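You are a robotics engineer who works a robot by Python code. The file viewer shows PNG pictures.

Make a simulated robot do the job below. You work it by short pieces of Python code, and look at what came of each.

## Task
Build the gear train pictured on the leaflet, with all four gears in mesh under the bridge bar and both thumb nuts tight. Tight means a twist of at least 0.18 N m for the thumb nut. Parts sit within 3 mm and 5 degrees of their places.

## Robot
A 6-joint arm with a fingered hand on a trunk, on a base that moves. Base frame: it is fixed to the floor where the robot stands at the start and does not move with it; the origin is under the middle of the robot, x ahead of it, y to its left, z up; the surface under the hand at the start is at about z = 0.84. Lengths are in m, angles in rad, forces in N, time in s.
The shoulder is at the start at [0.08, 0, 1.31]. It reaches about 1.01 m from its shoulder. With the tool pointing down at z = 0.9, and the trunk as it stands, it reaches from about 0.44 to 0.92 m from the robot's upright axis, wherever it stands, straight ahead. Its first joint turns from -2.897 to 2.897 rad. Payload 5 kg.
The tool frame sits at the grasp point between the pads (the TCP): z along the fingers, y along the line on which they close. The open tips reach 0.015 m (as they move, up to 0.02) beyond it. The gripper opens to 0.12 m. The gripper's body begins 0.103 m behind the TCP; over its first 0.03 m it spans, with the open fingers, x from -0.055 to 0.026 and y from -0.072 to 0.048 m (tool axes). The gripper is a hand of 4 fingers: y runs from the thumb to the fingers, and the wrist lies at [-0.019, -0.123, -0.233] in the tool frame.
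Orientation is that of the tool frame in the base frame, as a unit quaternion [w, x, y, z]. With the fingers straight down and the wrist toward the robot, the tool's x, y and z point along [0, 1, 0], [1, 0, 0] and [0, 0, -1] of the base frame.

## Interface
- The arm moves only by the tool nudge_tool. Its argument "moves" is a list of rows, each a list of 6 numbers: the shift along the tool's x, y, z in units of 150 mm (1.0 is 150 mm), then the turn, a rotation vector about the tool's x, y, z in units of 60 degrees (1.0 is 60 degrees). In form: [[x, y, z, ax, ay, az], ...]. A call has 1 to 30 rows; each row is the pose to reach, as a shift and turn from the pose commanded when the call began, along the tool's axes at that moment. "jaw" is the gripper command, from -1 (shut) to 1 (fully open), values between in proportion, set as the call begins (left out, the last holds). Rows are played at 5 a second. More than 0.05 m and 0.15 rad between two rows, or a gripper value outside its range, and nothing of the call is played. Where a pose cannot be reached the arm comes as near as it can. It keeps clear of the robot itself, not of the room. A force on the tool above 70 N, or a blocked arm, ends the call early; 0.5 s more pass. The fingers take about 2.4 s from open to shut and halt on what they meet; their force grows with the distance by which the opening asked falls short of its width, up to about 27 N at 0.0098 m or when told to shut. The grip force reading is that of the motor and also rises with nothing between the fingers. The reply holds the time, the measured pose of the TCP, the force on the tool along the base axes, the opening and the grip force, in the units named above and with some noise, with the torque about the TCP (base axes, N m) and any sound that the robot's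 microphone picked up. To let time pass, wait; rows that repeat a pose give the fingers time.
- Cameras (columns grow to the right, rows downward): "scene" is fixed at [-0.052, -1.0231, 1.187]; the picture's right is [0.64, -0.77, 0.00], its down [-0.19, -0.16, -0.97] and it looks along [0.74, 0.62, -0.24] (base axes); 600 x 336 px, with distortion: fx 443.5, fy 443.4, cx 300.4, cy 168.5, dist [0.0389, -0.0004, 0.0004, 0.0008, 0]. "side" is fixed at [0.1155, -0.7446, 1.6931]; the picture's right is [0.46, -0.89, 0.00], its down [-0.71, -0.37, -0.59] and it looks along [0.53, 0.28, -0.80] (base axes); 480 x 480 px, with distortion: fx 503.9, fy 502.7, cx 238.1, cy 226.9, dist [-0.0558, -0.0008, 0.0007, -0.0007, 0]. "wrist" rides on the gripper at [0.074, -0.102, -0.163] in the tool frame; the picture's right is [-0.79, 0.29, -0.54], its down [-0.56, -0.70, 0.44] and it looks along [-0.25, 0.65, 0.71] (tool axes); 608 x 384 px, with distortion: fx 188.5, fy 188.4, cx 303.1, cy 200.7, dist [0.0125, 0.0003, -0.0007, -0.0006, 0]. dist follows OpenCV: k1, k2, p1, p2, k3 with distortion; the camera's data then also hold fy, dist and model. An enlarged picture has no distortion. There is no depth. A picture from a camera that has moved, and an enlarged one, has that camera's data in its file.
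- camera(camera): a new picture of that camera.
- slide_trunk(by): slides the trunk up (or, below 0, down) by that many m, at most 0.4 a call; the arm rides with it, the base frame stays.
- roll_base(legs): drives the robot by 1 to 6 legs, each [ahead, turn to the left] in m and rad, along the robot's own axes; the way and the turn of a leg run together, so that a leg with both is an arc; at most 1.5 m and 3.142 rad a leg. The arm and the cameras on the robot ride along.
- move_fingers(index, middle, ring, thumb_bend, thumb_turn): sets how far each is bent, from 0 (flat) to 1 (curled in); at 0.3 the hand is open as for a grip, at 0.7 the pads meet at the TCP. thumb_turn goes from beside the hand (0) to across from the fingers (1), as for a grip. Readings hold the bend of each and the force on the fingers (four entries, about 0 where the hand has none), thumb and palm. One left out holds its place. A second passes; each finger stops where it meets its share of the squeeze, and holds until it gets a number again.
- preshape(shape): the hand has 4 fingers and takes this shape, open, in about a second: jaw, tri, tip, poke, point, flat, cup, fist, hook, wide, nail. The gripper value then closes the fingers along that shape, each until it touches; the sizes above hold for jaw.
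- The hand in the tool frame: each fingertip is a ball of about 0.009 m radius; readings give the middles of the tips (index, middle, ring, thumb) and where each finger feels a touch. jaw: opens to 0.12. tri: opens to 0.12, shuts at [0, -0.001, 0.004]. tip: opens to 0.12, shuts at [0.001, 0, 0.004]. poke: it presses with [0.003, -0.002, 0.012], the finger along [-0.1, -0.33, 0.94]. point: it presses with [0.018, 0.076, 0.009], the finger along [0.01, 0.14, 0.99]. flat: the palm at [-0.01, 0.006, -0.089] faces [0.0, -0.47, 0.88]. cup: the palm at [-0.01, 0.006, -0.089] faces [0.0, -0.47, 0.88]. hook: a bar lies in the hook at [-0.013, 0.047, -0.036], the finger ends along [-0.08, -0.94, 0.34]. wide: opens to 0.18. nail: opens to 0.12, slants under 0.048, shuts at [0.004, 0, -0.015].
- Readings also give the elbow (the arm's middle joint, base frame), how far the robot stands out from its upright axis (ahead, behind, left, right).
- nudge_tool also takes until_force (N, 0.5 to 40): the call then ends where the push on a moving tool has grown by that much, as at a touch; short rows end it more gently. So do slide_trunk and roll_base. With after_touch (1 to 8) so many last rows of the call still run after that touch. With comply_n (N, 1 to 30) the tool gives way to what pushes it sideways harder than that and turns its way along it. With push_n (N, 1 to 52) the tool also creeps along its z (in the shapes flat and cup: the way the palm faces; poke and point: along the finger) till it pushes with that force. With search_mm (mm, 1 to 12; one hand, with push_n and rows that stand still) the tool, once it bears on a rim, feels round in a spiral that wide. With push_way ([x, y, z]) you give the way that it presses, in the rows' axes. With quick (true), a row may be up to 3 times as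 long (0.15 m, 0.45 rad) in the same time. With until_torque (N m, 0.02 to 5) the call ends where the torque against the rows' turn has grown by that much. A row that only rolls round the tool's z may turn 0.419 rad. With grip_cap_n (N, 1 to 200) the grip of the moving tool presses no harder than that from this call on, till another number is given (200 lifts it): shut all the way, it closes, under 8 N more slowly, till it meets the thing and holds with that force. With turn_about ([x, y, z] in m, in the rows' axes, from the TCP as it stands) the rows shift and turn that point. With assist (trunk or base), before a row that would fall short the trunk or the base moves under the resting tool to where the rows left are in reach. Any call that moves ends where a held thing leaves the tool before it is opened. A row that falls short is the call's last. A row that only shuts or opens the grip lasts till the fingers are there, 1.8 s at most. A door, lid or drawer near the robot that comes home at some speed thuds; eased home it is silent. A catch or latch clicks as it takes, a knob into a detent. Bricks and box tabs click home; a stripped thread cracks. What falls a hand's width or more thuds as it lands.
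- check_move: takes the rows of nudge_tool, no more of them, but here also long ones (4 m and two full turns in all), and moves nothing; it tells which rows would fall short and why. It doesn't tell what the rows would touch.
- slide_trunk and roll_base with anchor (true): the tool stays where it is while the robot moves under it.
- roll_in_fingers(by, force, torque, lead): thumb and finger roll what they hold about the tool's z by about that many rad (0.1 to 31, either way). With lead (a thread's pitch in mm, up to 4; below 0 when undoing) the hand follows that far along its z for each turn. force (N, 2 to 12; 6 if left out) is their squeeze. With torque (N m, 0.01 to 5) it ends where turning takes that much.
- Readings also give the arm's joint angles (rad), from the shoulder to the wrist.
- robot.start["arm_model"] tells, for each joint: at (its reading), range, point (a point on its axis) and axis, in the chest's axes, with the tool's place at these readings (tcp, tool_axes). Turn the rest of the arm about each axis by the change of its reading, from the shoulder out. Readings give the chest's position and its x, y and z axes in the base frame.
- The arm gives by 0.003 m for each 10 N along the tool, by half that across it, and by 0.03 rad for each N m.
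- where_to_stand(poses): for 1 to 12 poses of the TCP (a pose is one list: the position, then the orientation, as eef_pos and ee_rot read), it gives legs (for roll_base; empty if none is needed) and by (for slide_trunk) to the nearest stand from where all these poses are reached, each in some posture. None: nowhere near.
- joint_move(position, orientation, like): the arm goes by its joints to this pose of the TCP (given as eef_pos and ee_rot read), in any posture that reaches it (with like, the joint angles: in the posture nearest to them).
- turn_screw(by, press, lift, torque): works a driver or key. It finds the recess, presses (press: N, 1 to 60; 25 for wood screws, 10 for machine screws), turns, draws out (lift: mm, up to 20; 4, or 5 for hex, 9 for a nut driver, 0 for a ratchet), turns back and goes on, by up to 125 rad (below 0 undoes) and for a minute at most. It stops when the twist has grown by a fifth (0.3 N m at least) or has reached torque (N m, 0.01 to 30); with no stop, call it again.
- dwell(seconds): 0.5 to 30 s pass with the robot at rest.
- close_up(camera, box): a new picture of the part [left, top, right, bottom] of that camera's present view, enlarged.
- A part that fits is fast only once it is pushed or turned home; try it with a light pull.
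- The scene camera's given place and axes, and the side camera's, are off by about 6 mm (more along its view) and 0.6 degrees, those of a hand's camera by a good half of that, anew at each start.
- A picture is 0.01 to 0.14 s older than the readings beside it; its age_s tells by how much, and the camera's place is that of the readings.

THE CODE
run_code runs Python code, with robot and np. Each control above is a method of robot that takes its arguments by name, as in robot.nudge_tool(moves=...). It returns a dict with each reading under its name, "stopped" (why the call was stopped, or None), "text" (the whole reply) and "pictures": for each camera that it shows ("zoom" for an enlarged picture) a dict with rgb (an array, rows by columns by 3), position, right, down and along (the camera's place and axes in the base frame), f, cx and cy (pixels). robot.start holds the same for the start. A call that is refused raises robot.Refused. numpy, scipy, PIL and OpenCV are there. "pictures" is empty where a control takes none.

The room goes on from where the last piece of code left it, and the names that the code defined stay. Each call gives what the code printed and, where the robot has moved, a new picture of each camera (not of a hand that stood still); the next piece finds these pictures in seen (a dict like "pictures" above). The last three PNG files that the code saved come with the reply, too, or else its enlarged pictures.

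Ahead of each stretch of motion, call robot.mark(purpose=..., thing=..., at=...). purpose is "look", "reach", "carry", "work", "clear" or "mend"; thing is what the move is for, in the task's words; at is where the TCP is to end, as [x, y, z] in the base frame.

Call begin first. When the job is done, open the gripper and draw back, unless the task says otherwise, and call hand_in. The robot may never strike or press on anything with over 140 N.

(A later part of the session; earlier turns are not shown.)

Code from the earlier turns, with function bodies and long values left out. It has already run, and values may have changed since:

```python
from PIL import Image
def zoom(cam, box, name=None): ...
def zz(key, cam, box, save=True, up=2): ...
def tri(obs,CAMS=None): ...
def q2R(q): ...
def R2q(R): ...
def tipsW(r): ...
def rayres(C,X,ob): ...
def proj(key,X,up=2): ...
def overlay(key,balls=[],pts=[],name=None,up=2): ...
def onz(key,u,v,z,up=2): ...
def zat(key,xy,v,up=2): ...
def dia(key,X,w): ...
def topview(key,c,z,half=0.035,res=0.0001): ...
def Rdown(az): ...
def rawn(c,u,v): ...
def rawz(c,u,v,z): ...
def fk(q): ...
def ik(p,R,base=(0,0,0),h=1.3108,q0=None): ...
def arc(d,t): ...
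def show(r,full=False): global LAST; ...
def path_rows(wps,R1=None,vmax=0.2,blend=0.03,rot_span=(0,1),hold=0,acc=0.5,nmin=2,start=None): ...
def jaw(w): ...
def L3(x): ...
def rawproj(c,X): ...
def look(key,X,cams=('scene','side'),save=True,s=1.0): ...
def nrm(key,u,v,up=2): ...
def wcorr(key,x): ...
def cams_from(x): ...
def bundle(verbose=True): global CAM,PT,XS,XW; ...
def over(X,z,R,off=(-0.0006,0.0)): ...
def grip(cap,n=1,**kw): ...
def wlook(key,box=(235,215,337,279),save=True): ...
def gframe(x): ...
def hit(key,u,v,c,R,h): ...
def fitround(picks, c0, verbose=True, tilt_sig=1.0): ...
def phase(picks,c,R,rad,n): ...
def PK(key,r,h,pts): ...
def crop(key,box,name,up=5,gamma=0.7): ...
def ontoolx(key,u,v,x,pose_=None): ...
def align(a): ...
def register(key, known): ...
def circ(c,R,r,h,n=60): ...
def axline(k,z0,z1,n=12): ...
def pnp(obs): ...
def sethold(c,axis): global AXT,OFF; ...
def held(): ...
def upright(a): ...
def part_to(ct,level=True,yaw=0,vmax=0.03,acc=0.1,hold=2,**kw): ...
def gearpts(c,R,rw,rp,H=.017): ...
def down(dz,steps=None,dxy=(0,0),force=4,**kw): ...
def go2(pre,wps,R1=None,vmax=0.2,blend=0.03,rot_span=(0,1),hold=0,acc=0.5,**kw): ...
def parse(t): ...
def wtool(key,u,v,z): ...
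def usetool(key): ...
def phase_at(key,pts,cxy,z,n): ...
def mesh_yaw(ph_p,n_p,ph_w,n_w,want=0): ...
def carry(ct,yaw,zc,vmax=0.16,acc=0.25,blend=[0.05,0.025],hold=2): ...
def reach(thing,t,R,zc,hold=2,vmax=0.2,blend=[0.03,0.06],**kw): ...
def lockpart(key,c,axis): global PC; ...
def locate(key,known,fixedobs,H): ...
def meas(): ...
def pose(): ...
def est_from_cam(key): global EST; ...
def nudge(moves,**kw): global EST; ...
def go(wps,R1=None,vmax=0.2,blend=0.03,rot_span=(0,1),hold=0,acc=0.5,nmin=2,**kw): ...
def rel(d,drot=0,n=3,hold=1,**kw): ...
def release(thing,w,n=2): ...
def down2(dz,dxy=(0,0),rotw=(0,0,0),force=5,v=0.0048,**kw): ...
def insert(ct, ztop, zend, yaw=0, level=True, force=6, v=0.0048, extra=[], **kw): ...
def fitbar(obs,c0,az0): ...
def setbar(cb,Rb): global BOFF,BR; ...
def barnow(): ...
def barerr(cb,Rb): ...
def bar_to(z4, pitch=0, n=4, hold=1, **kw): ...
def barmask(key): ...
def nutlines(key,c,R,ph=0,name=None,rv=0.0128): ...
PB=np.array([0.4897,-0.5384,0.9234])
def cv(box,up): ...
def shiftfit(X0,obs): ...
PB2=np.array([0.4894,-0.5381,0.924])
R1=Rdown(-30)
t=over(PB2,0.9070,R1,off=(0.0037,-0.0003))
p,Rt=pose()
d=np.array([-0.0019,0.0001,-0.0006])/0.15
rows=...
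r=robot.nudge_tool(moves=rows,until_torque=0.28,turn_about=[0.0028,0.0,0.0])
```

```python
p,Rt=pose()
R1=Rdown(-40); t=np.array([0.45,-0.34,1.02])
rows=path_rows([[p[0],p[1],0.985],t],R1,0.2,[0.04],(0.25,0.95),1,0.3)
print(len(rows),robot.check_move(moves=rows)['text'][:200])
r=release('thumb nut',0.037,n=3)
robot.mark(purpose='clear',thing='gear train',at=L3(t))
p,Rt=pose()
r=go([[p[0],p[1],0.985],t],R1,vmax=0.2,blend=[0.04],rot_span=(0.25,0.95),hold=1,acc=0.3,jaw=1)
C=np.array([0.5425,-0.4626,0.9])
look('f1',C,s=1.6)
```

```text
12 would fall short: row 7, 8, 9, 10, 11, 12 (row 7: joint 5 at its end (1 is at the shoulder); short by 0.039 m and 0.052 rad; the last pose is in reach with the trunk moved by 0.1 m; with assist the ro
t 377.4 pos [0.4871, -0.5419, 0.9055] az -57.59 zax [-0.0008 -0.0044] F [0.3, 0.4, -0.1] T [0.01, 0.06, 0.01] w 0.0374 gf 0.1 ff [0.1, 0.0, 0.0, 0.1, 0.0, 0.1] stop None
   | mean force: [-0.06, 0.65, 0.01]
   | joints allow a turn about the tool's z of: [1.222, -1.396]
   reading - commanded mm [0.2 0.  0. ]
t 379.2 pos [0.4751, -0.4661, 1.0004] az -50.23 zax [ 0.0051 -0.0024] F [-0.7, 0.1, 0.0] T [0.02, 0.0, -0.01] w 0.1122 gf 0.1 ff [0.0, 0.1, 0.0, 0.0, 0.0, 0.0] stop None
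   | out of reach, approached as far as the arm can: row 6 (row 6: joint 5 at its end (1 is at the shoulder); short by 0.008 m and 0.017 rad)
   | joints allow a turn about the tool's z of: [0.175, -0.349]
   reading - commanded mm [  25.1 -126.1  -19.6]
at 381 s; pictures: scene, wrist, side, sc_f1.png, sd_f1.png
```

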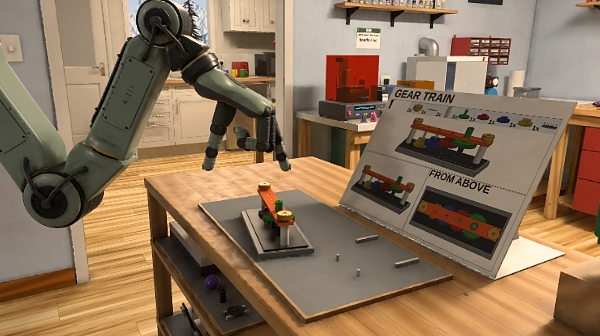

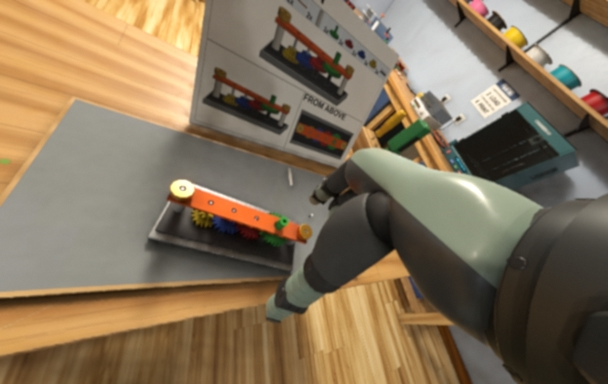

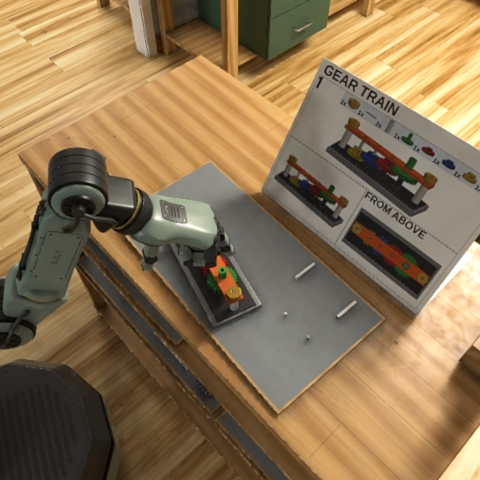

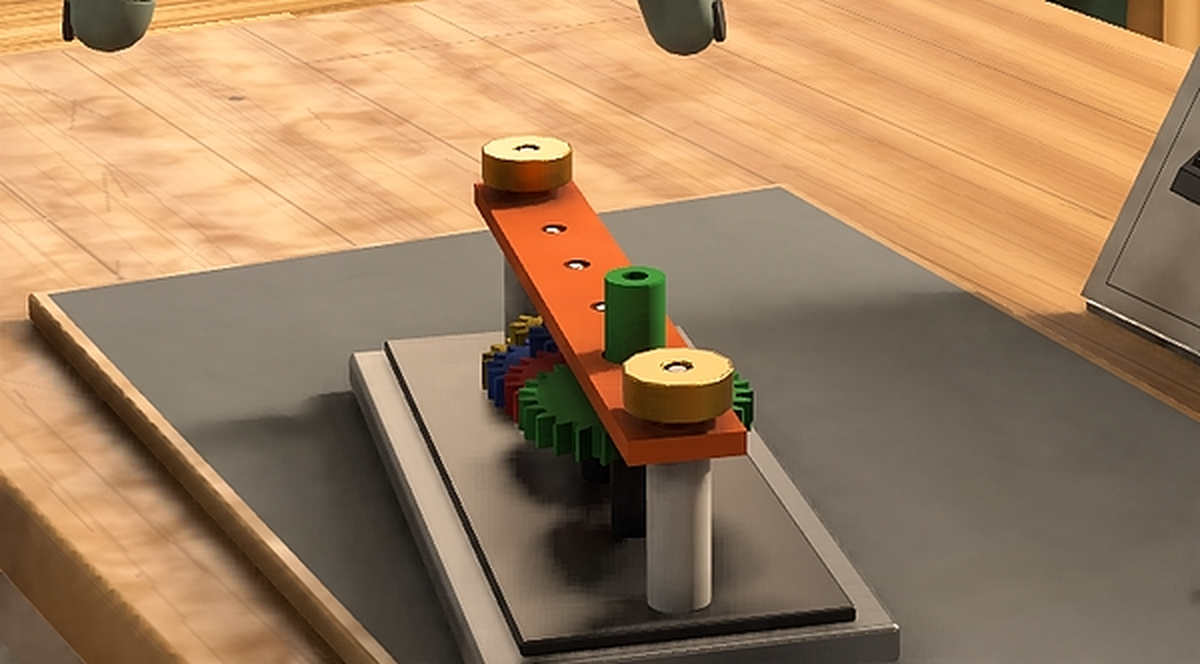

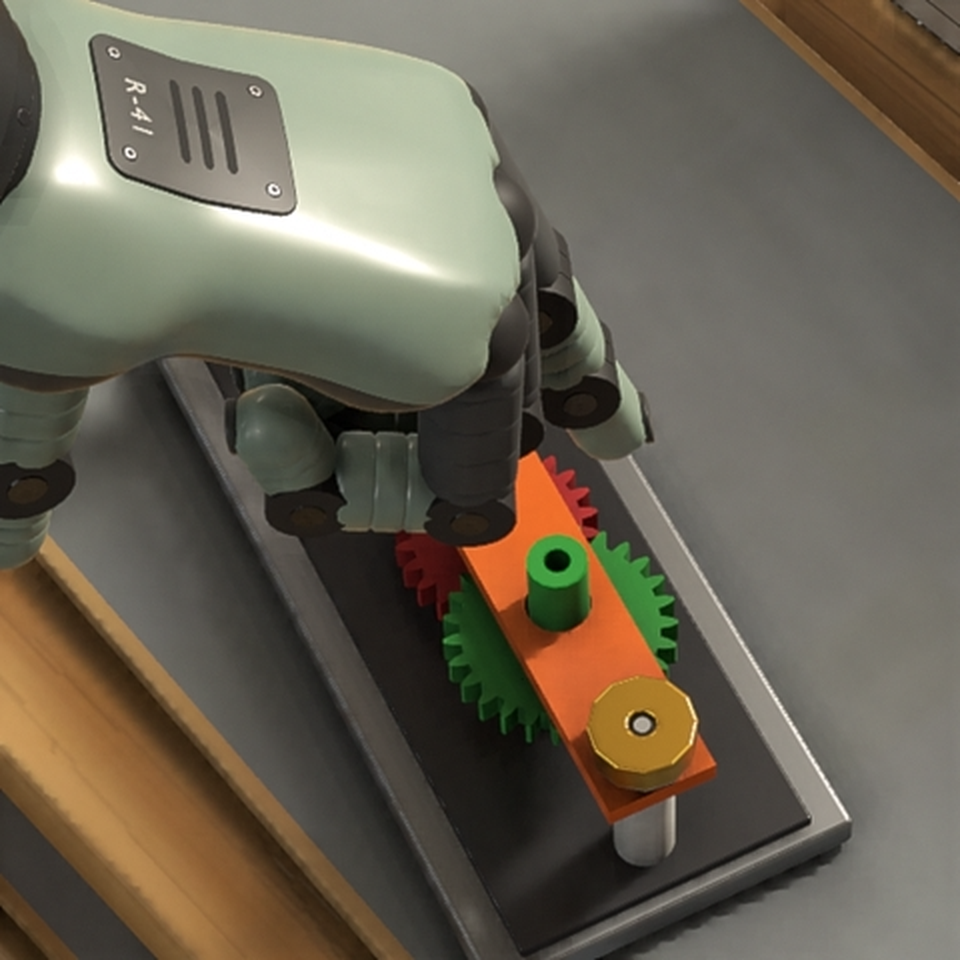

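```python
EST=meas()
wlook('f2',(140,165,330,285))
z=zoom('scene',[340,80,580,280]); im=Image.fromarray(z['rgb']); im.resize((im.width*2,im.height*2),Image.LANCZOS).save('leaf.png')
wlook('f3',(180,190,300,266))
```

```text
at 386 s; pictures: wr_f2.png, leaf.png, wr_f3.png
```

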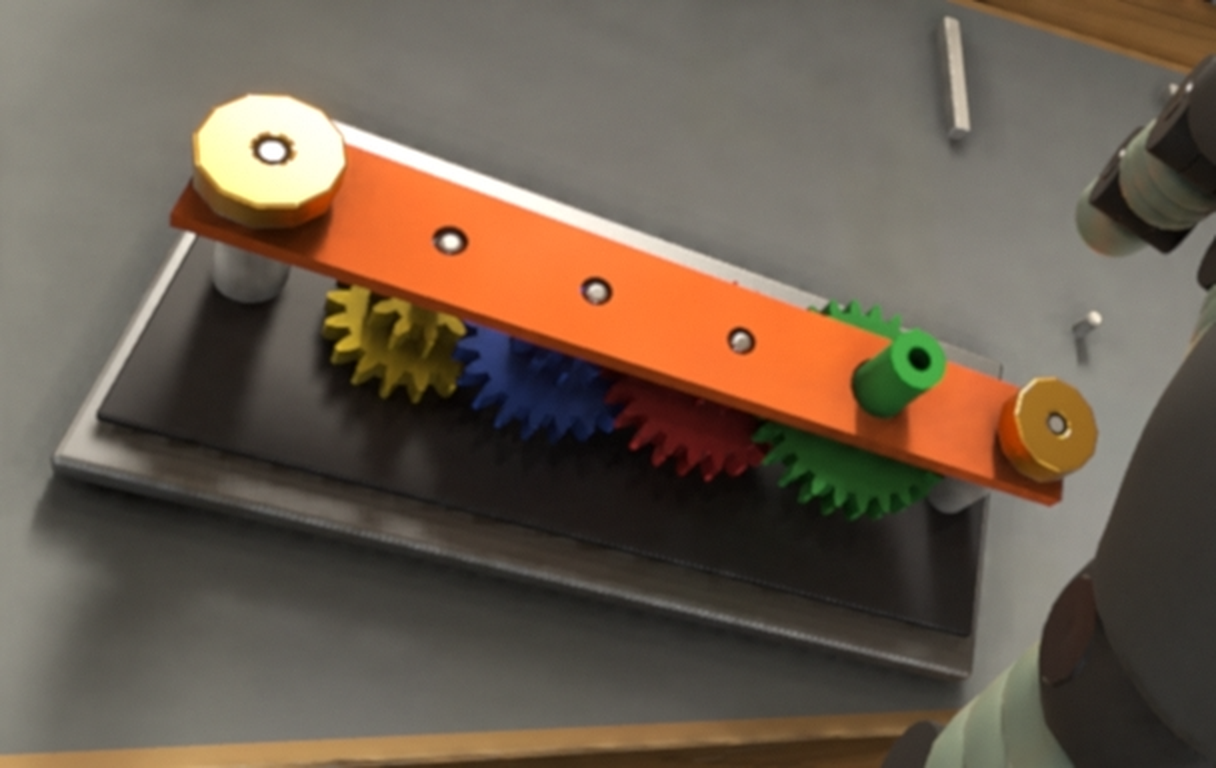

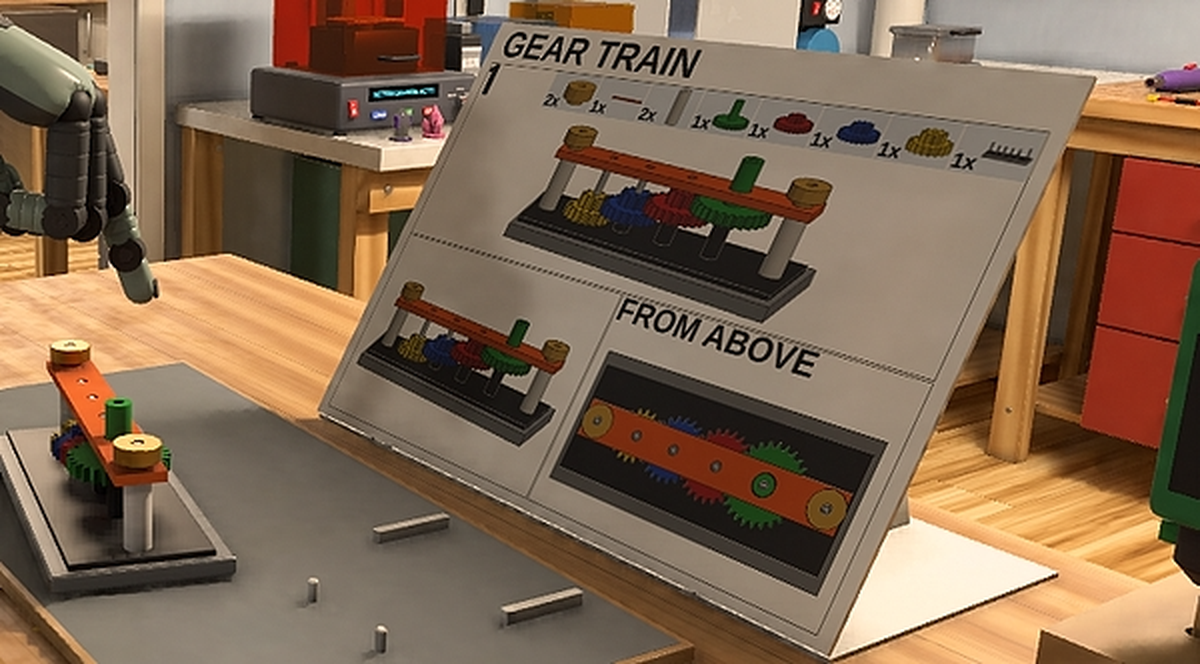

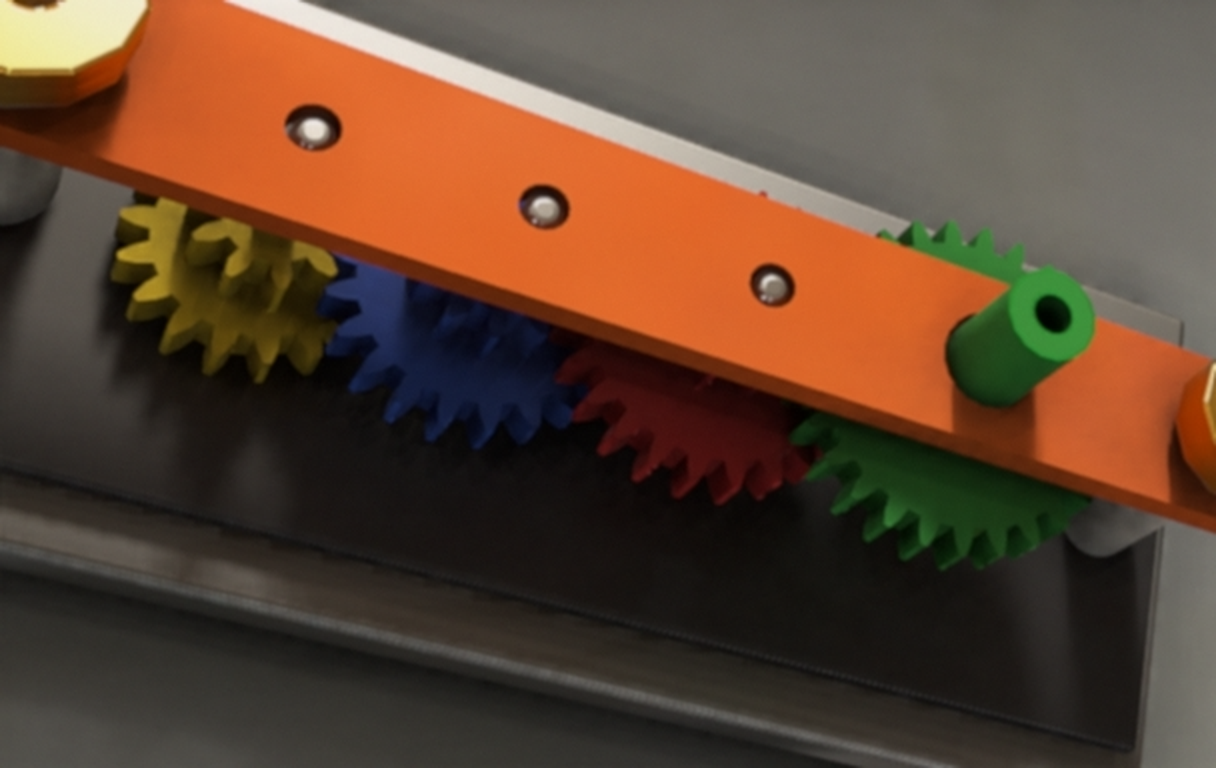

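```python
robot.mark(purpose='clear',thing='gear train',at=L3(pose()[0]+[0,0,0.1]))
r=robot.slide_trunk(by=0.1); show(r); EST=meas()
look('f4',C,s=1.6)
```

```text
t 388.1 pos [0.4748, -0.4658, 1.0994] az -50.23 zax [0. 0.] F [0.4, -0.1, 0.3] T [0.01, -0.01, -0.04] w 0.1122 gf 0.0 ff [0.1, 0.0, 0.0, 0.0, 0.1, 0.1] stop None
at 390 s; pictures: scene, wrist, side, sc_f4.png, sd_f4.png
```

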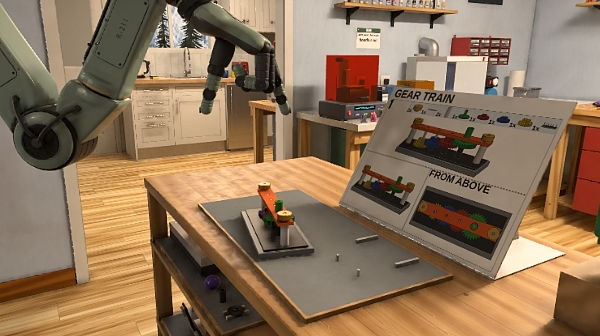

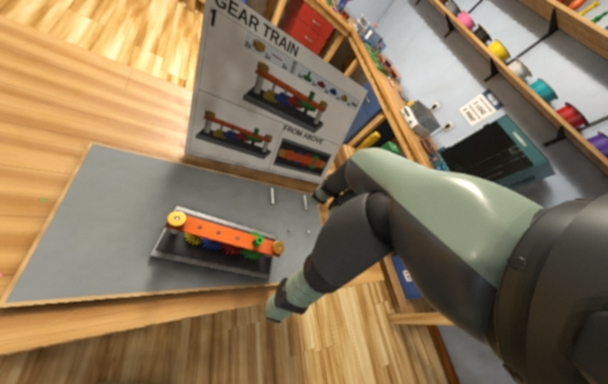

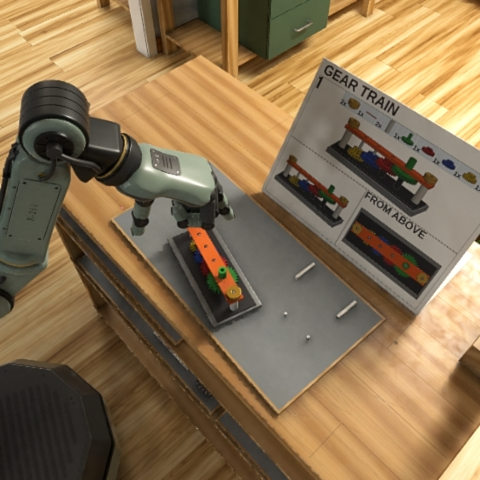

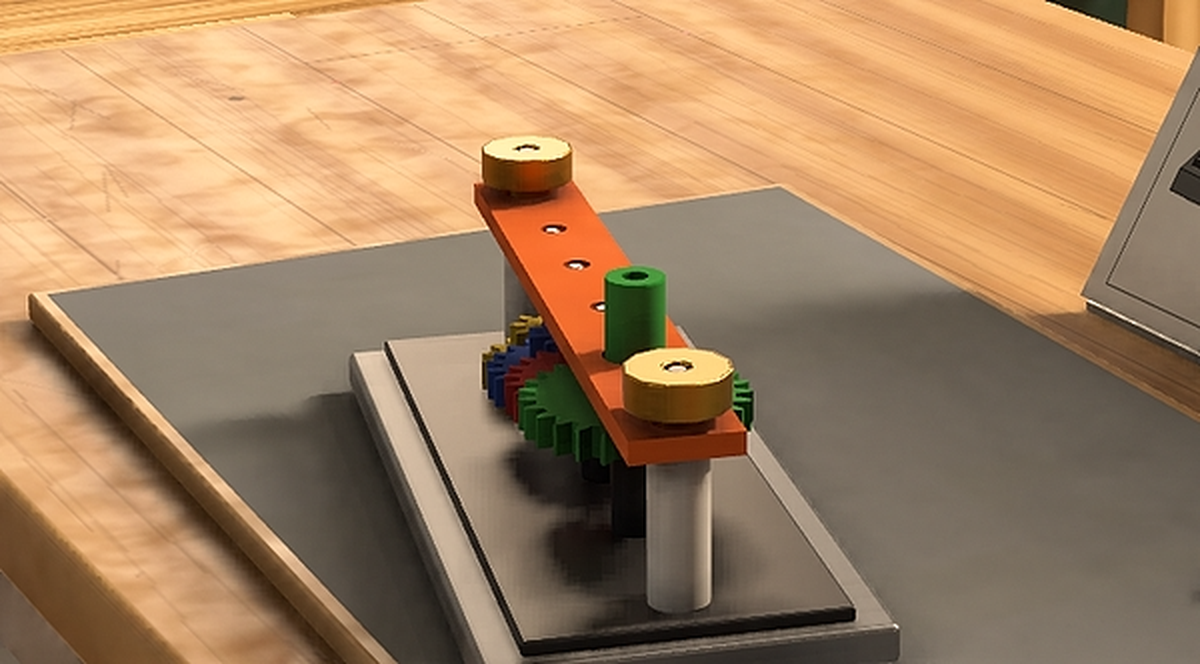

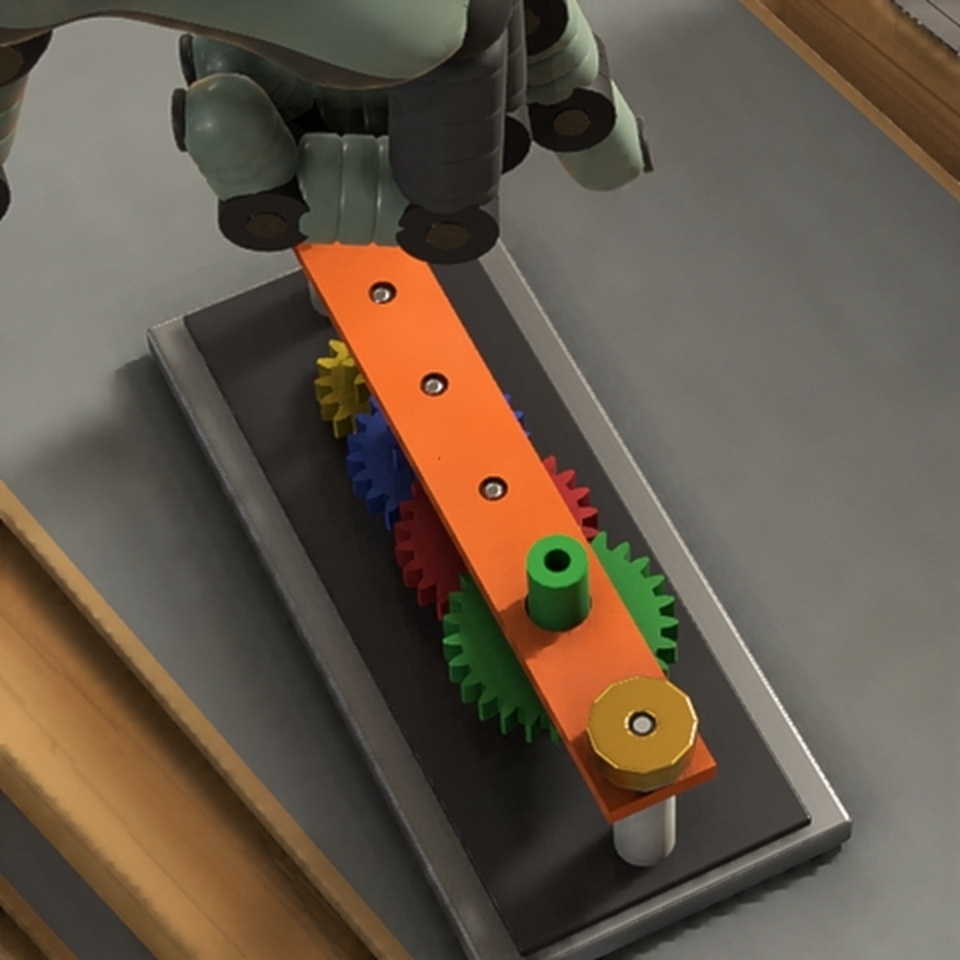

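Request:
hand_in()

```text
Handed in.
```

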